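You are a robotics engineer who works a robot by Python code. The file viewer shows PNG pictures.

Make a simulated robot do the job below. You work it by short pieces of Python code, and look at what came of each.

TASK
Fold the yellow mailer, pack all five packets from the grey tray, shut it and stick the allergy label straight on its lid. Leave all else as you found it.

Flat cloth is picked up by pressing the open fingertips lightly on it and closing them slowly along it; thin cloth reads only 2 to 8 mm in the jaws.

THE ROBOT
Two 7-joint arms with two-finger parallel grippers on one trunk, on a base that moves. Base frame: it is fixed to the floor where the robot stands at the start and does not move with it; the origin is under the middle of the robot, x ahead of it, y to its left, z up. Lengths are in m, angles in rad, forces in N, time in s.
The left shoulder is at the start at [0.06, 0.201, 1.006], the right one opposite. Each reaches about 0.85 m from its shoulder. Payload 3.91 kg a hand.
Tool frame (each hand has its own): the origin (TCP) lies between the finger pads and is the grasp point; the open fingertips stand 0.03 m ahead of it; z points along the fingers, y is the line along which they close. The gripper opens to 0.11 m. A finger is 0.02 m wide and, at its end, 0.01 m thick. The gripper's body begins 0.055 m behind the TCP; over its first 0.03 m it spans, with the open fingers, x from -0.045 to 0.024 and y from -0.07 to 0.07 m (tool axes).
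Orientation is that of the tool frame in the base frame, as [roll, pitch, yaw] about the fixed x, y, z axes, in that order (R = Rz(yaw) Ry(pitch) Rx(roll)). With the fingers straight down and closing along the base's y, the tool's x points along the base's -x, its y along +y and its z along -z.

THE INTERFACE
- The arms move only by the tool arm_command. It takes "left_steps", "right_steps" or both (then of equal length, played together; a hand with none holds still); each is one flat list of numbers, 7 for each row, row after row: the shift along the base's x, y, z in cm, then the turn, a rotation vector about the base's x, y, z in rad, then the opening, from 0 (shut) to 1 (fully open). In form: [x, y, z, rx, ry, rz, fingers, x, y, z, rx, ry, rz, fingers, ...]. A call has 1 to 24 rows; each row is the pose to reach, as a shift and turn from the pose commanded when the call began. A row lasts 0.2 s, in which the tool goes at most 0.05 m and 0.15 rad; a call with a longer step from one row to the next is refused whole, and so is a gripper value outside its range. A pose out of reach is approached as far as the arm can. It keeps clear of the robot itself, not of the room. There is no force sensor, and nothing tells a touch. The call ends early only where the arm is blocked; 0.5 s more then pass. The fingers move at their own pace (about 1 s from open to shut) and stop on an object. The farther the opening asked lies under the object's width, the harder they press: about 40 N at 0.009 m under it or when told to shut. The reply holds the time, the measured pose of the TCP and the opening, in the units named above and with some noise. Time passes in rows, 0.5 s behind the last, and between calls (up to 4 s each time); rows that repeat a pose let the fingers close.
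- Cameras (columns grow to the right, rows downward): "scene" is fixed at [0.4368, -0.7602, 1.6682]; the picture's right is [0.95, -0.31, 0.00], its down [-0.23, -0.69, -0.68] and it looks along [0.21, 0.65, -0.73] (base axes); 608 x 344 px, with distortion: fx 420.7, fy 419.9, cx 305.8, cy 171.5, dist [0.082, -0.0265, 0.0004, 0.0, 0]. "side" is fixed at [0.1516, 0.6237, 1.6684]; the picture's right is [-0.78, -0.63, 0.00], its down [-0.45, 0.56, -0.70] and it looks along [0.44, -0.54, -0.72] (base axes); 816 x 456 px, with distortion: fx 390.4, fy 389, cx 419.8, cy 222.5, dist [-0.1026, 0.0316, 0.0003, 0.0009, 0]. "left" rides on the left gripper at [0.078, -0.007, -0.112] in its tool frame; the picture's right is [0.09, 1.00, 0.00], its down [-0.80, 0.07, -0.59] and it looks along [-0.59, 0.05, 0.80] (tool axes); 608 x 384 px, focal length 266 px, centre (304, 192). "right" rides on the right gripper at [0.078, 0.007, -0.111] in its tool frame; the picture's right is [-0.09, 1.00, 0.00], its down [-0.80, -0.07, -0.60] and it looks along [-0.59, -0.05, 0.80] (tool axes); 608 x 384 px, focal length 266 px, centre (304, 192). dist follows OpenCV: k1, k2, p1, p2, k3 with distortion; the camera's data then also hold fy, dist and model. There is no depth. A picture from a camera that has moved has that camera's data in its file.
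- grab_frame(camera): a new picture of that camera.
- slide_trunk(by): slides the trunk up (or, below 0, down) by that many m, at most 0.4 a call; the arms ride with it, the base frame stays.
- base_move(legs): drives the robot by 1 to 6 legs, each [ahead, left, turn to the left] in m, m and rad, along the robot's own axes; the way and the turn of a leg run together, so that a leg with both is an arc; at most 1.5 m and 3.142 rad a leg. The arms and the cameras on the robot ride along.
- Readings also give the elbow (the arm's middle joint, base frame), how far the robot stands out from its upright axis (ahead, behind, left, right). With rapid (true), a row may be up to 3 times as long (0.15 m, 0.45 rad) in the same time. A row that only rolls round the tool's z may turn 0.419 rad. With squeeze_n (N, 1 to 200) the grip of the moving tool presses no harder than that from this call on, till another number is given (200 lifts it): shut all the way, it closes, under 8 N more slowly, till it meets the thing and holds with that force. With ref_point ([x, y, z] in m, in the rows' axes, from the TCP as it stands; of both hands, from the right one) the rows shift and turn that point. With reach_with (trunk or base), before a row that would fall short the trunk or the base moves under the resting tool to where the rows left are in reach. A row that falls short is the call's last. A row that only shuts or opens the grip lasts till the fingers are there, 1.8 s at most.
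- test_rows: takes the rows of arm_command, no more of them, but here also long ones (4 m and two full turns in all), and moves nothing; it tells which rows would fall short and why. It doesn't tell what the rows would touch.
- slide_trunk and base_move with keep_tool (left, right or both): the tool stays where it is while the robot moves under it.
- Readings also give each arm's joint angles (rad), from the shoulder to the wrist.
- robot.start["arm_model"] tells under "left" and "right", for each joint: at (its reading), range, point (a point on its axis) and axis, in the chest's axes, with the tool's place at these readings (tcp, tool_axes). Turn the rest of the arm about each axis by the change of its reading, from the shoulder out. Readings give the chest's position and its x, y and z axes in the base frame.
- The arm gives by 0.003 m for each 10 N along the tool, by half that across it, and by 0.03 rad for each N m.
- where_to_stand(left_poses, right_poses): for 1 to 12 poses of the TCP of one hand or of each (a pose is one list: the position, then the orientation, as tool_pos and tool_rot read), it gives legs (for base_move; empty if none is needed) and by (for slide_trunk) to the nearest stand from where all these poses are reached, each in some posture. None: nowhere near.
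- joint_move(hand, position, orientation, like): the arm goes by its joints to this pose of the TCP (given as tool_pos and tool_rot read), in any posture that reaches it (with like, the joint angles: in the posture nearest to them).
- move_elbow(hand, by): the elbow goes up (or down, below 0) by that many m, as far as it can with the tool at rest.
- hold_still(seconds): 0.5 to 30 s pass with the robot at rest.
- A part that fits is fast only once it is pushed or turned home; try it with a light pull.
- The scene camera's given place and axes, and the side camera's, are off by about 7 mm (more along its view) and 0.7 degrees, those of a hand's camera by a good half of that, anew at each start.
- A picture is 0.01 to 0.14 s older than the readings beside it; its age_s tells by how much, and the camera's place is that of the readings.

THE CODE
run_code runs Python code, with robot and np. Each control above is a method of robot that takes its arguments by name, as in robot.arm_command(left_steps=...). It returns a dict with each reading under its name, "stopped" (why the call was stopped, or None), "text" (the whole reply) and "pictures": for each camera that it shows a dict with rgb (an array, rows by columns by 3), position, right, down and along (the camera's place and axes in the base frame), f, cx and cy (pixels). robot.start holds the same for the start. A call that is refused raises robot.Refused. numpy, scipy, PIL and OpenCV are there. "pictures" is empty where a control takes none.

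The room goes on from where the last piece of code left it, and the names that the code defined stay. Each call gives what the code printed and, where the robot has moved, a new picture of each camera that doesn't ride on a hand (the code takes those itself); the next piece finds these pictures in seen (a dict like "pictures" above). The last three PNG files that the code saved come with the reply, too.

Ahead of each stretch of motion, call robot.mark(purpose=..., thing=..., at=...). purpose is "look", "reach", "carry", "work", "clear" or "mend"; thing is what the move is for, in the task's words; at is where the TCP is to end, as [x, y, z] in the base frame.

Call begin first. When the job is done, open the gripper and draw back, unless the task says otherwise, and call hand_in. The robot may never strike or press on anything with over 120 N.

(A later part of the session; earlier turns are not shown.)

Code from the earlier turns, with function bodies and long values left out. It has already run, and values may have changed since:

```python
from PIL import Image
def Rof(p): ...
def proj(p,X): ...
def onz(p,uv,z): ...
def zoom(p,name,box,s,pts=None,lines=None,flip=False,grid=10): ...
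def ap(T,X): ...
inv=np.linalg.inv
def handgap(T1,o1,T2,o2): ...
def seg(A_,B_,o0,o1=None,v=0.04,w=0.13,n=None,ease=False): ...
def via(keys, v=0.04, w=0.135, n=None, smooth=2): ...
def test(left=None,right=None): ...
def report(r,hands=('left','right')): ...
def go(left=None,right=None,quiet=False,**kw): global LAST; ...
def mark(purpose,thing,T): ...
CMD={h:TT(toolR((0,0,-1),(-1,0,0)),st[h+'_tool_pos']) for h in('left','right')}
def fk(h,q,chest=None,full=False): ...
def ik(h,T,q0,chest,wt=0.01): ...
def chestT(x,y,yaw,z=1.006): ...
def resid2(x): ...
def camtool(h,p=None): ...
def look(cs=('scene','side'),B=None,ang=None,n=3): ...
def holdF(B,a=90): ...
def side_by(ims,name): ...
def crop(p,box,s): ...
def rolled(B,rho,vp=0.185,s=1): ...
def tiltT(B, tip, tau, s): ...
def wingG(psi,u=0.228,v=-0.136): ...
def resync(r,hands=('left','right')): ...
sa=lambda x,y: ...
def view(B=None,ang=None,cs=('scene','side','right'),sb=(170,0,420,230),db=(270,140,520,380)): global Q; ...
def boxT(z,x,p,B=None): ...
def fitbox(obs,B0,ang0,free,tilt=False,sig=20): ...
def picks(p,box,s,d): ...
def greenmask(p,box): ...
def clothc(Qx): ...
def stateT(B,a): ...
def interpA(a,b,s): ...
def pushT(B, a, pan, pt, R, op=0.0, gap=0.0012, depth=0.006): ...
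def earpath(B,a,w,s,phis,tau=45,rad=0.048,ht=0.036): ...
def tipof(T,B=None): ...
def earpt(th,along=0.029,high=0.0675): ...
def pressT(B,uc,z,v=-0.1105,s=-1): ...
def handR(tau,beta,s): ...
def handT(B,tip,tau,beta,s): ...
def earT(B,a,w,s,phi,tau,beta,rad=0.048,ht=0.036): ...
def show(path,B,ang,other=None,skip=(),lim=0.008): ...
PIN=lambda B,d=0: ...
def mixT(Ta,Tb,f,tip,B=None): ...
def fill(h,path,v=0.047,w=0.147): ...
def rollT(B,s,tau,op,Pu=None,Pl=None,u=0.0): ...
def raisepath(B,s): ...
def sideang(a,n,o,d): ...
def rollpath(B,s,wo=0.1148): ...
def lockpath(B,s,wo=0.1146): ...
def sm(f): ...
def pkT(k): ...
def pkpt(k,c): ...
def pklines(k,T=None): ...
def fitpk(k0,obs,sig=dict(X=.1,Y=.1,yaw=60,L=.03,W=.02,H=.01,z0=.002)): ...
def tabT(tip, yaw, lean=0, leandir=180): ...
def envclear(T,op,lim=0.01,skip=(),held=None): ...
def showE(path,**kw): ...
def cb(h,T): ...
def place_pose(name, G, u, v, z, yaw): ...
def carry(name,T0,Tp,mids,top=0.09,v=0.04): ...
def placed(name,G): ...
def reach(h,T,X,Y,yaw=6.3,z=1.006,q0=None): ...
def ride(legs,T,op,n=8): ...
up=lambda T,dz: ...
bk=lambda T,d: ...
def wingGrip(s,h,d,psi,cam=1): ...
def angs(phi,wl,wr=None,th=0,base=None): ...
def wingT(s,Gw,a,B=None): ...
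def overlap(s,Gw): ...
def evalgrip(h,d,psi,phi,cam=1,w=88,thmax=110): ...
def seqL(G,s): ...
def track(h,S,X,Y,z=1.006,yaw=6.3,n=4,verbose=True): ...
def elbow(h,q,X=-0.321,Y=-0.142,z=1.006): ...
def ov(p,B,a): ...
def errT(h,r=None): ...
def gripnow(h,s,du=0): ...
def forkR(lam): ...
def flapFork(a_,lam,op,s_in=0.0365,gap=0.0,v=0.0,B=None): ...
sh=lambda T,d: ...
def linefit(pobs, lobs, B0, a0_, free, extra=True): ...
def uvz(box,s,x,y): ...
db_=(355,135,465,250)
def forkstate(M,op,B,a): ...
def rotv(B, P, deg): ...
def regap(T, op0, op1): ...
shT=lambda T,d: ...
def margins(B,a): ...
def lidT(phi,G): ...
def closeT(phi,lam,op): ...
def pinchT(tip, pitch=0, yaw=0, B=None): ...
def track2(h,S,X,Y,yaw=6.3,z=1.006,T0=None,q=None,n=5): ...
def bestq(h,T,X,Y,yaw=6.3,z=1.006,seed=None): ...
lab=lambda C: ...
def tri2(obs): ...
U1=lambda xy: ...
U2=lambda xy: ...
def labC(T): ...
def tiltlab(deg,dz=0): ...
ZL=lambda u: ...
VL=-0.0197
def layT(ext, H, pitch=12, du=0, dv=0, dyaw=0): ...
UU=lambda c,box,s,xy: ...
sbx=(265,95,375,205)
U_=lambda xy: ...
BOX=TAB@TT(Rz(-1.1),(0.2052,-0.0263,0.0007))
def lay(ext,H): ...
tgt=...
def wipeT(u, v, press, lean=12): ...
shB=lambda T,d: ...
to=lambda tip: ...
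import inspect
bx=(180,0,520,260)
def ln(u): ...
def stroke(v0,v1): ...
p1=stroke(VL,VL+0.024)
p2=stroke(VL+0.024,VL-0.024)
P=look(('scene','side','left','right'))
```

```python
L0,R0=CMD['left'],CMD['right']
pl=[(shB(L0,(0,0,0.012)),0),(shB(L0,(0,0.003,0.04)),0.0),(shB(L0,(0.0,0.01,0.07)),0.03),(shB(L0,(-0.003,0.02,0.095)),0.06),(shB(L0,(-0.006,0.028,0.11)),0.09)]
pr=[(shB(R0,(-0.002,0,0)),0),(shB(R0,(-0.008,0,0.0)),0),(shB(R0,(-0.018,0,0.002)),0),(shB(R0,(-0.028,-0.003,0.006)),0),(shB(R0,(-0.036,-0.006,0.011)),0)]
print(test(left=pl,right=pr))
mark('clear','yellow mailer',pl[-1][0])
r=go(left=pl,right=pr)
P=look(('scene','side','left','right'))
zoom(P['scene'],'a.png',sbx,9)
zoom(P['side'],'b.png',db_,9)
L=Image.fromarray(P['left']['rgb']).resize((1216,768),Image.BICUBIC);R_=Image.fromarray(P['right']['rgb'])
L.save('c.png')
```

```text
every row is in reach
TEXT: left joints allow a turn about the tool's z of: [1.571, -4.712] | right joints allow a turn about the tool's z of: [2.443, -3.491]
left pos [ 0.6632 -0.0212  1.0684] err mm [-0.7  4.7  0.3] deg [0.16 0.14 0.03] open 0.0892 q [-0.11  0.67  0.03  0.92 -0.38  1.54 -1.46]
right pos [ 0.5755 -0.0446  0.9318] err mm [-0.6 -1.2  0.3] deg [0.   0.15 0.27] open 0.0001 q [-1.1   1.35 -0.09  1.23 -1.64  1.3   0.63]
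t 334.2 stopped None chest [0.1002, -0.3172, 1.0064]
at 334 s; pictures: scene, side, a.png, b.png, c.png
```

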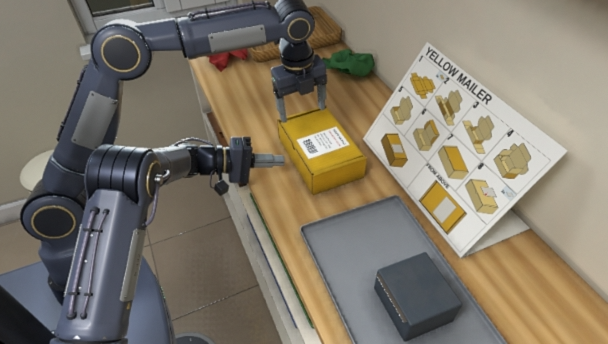

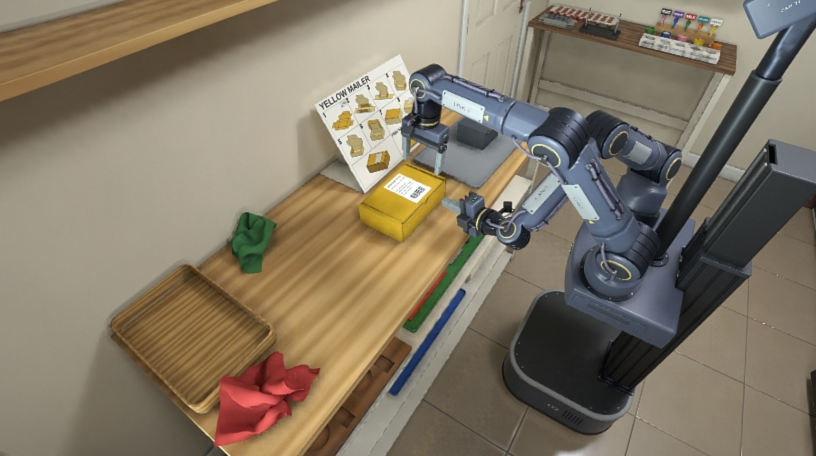

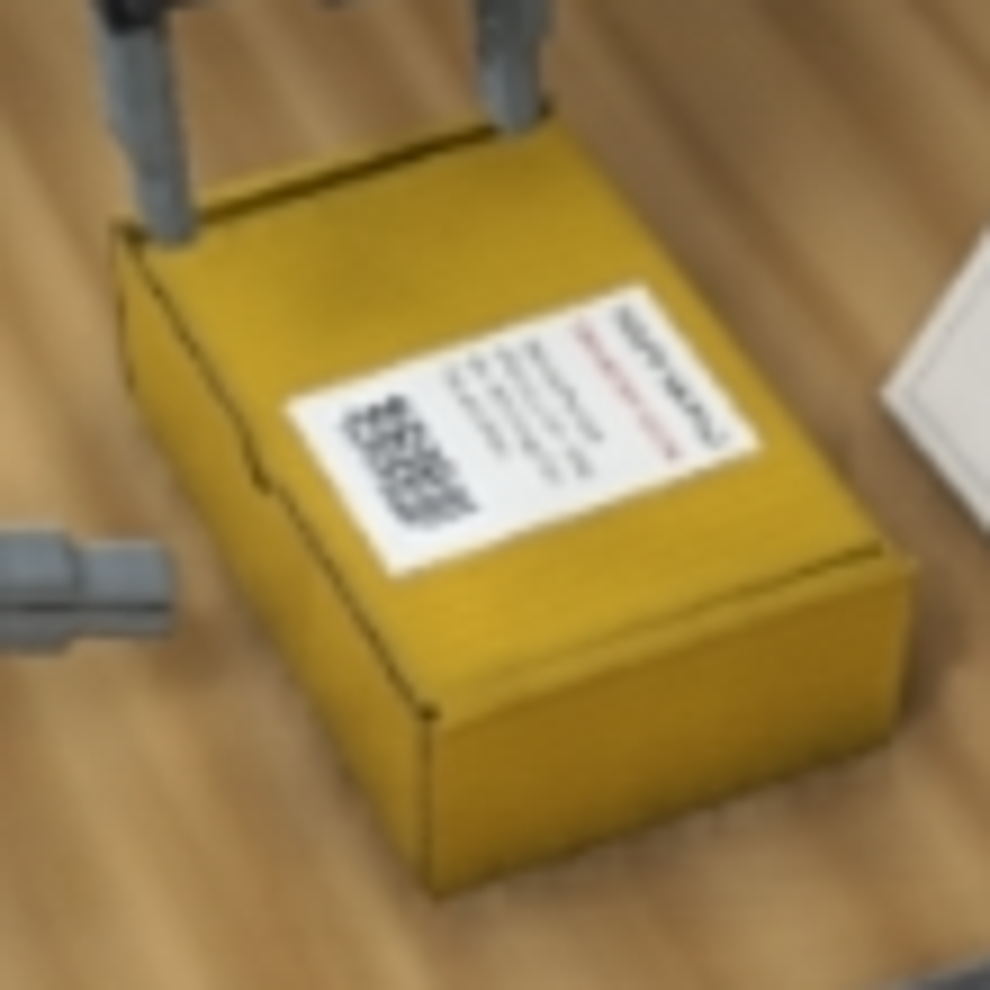

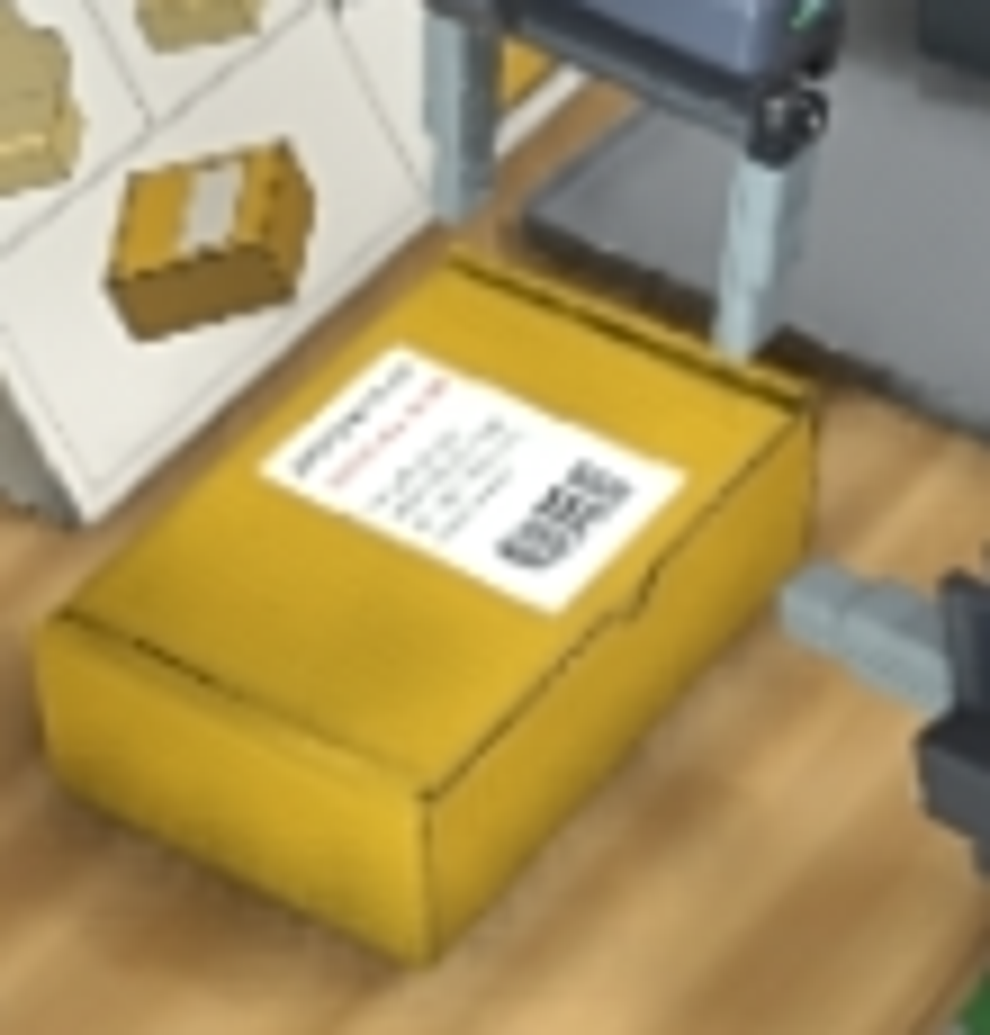

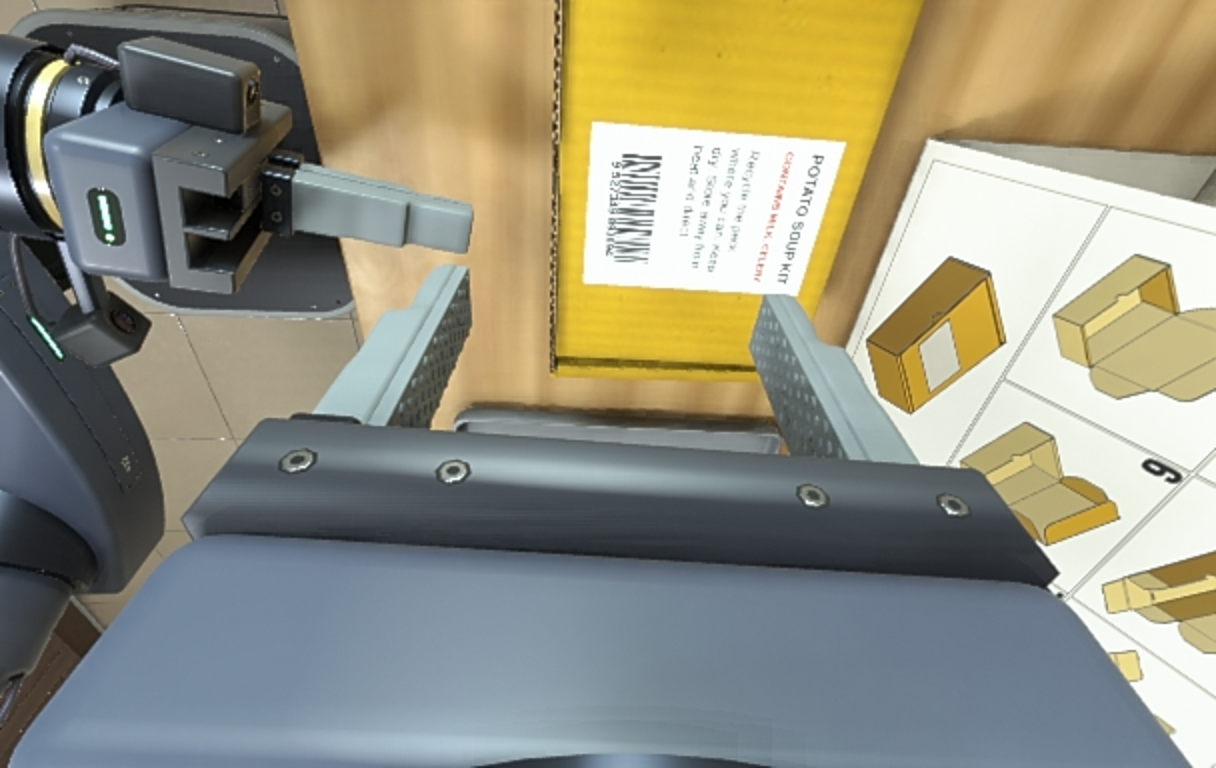

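```python
import cv2
p=P['left']; Bi=inv(BOX)
# rectified top view of the lid
s=5000; U=np.arange(-0.09,0.09,1/s); V=np.arange(0.13,-0.13,-1/s)
uu,vv=np.meshgrid(U,V); zz=ZL(uu)-0.0007
W=(BOX[:3,:3]@np.stack([uu.ravel(),vv.ravel(),zz.ravel()])).T+BOX[:3,3]
uv=np.array(proj(p,W)).reshape(uu.shape+(2,)).astype(np.float32)
top=cv2.remap(p['rgb'],uv[...,0],uv[...,1],cv2.INTER_CUBIC); Image.fromarray(top).save('a.png')
b=top[...,2].astype(float)
m=((top.min(2)>185)&(abs(uu)<0.066)&(vv<0.03)&(vv>-0.07)).astype(np.uint8)
cs,_=cv2.findContours(m,cv2.RETR_EXTERNAL,cv2.CHAIN_APPROX_NONE); c=max(cs,key=cv2.contourArea); print(cv2.minAreaRect(c))
# label's near edge and the front wall's line
def edge(rows,c0,c1,f):
    return np.polyfit([V[i] for i in rows],[U[c0+f(top[i,c0:c1].astype(float))] for i in rows],1)
i=lambda v:int((0.13-v)*s); j=lambda u:int((u+0.09)*s)
e1=edge(range(i(0.015),i(-0.05),4),j(-0.062),j(-0.048),lambda a:int(np.argmax(np.gradient(cv2.GaussianBlur(a[:,2],(1,9),0).ravel()))))
rows=list(range(i(0.05),i(0.02),3))+list(range(i(-0.02),i(-0.095),3))
e2=edge(rows,j(-0.078),j(-0.062),lambda a:int(np.argmin(cv2.GaussianBlur(a.sum(1),(1,15),0).ravel())))
print('label near edge deg',np.degrees(e1[0]),e1[1],' front wall deg',np.degrees(e2[0]),e2[1])
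s0=robot.start['pictures']
im=Image.new('RGB',(1216,344)); im.paste(Image.fromarray(s0['scene']['rgb']),(0,0)); im.paste(Image.fromarray(P['scene']['rgb']),(608,0)); im.save('b.png')
im=Image.new('RGB',(816,912)); im.paste(Image.fromarray(s0['side']['rgb']),(0,0)); im.paste(Image.fromarray(P['side']['rgb']),(0,456)); im.save('c.png')
```

```text
((462.37823486328125, 751.164306640625), (381.7737121582031, 567.8855590820312), 89.35625457763672)
label near edge deg -0.6536748715685532 -0.05468875665262579  front wall deg -0.2936744853059252 -0.06875772162495399
at 334 s; pictures: a.png, b.png, c.png
```

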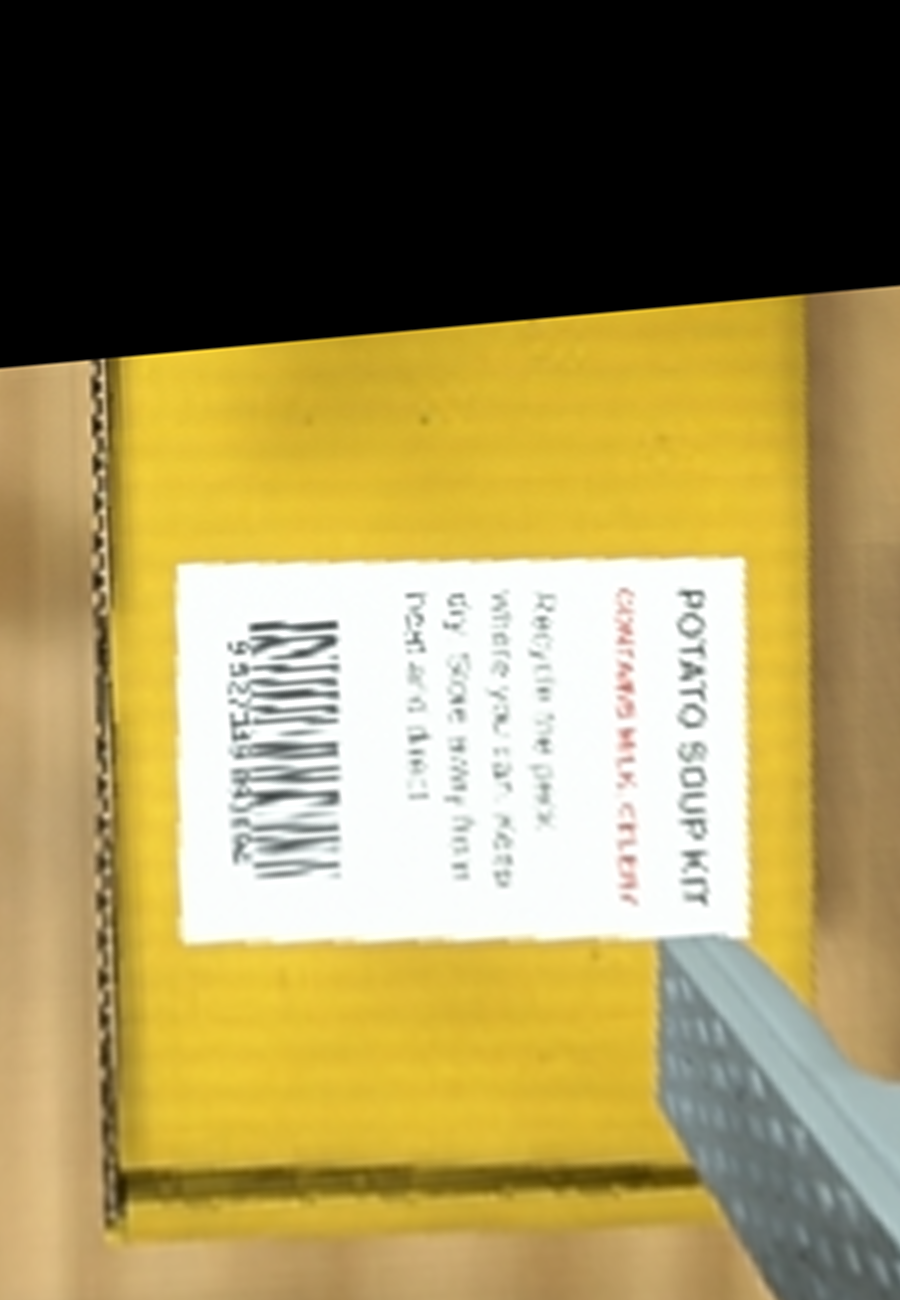

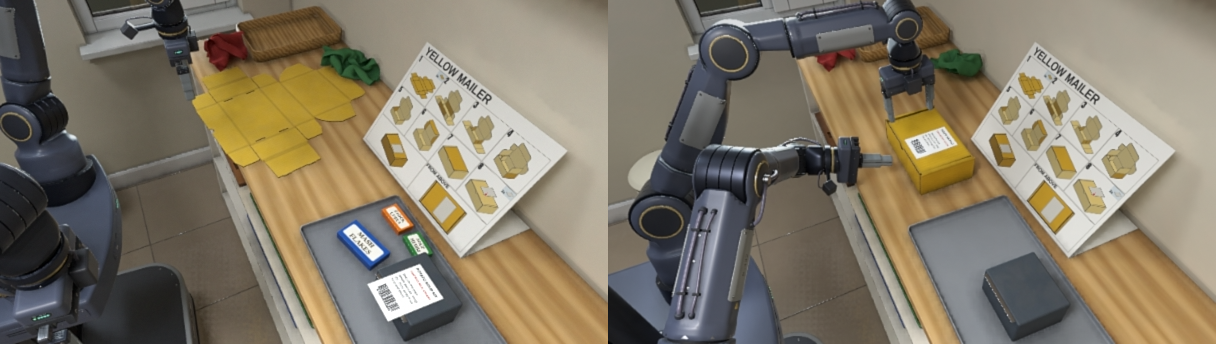

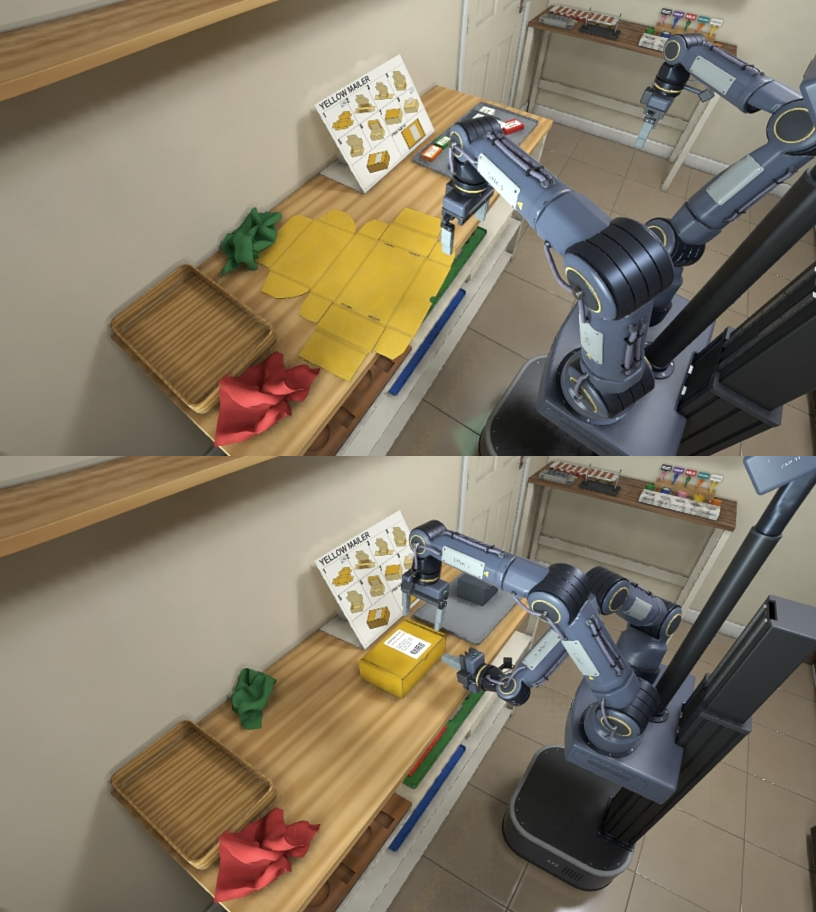

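```python
L0,R0=CMD['left'],CMD['right']
ss=[0.08,0.26,0.5,0.74,0.92,1.0]
pl=[(shB(L0,np.array((-0.11,0.11,0.03))*k),min(0.11,0.09+0.04*k)) for k in ss]
pr=[(shB(R0,np.array((-0.07,-0.07,0.09))*k),o) for k,o in zip(ss,(0,0.025,0.055,0.085,0.11,0.11))]
print(test(left=pl,right=pr),[round(handgap(a[0],a[1],b[0],b[1]),3) for a,b in zip(pl,pr)])
mark('clear','yellow mailer',pl[-1][0])
r=go(left=pl,right=pr)
P=look(('scene','side'))
zoom(P['scene'],'a.png',sbx,9)
zoom(P['side'],'b.png',db_,9)
```

```text
every row is in reach [np.float64(0.077), np.float64(0.063), np.float64(0.069), np.float64(0.087), np.float64(0.112), np.float64(0.125)]
TEXT: left joints allow a turn about the tool's z of: [1.396, -4.887] | right joints allow a turn about the tool's z of: [2.269, -3.665]
left pos [0.5413 0.0756 1.0974] err mm [-3.1  2.  -0.7] deg [ 0.01  0.47 -0.09] open 0.1098 q [ 0.08  0.3   0.    1.26 -0.35  1.49 -1.66]
right pos [ 0.512  -0.1213  1.0221] err mm [-0.7 -1.8  0.6] deg [-0.16  0.28 -0.02] open 0.1100 q [-1.19  0.98 -0.06  1.65 -1.59  1.38  0.66]
t 336.4 stopped None chest [0.0996, -0.3182, 1.0061]
at 336 s; pictures: scene, side, a.png, b.png
```

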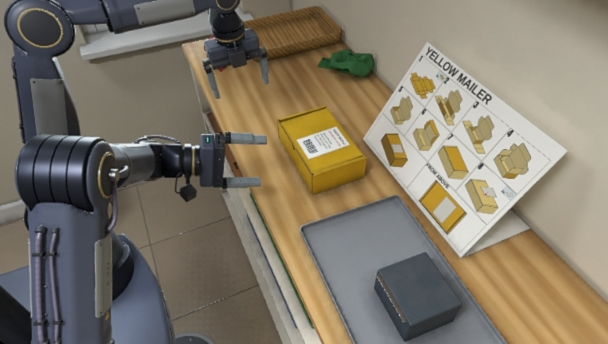

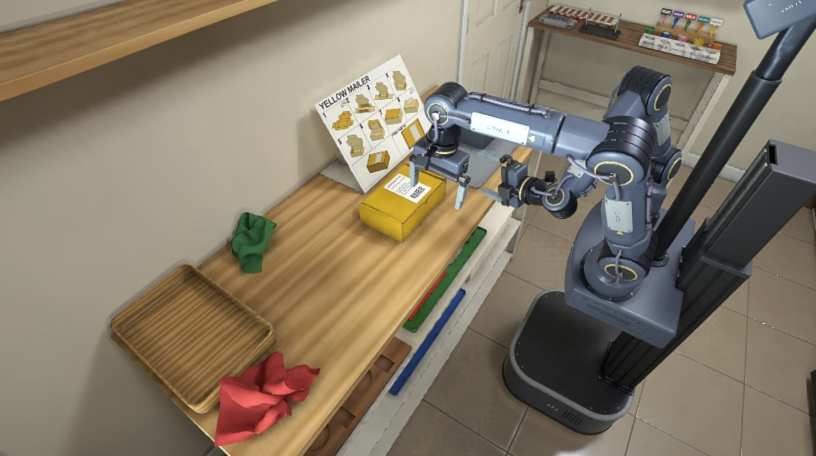

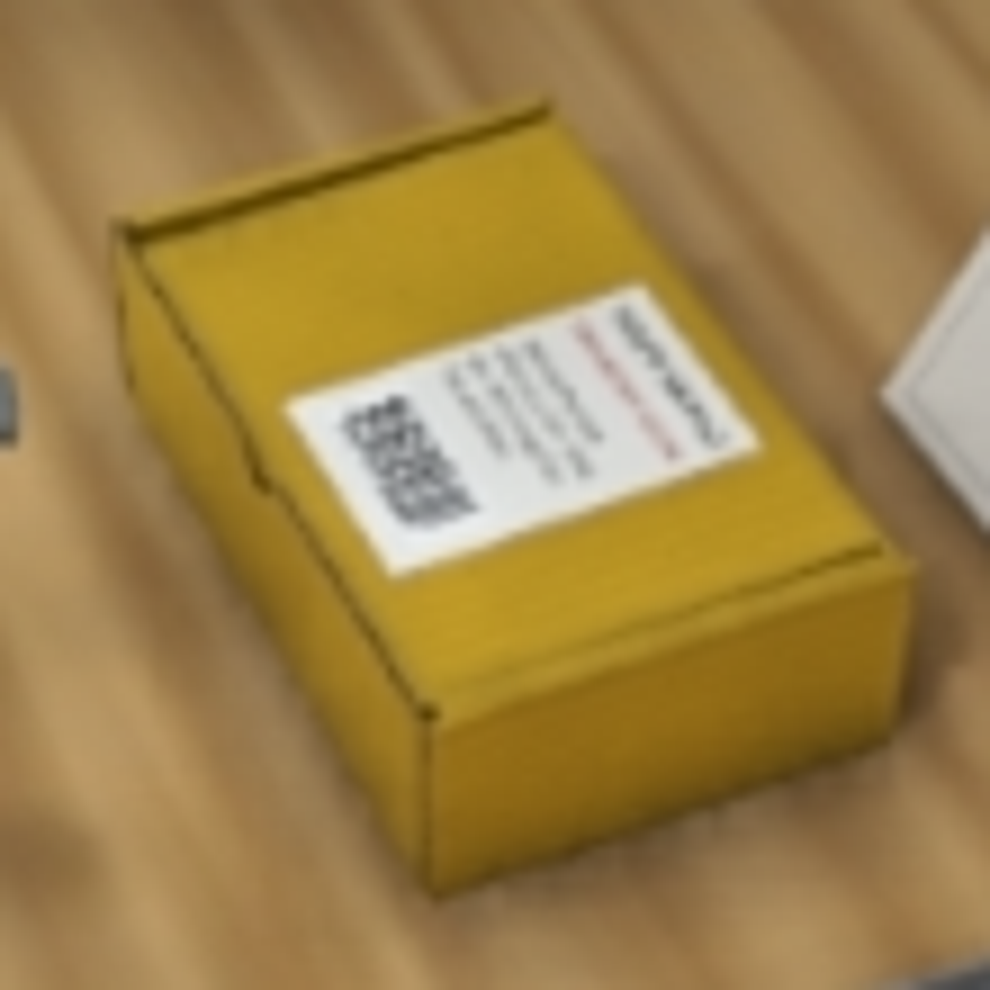

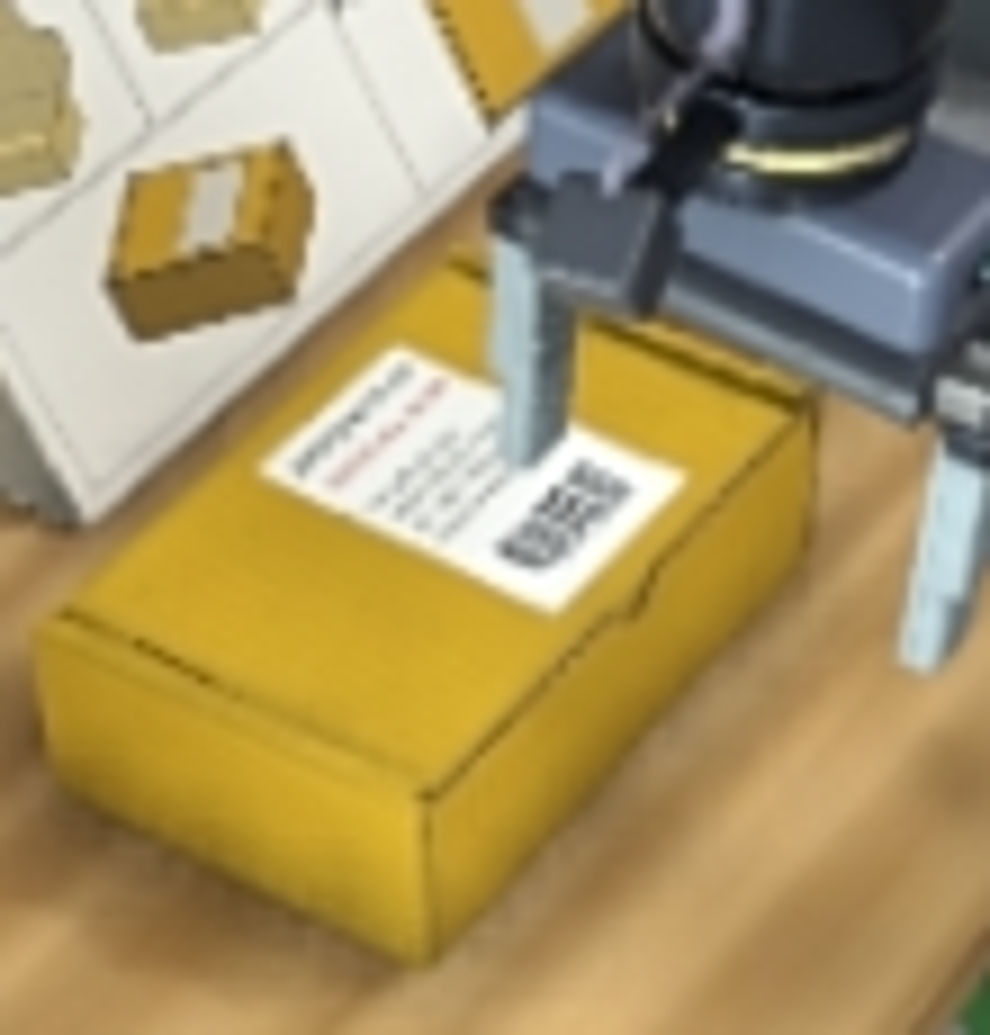

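Request:
hand_in()

```text
Handed in.
```

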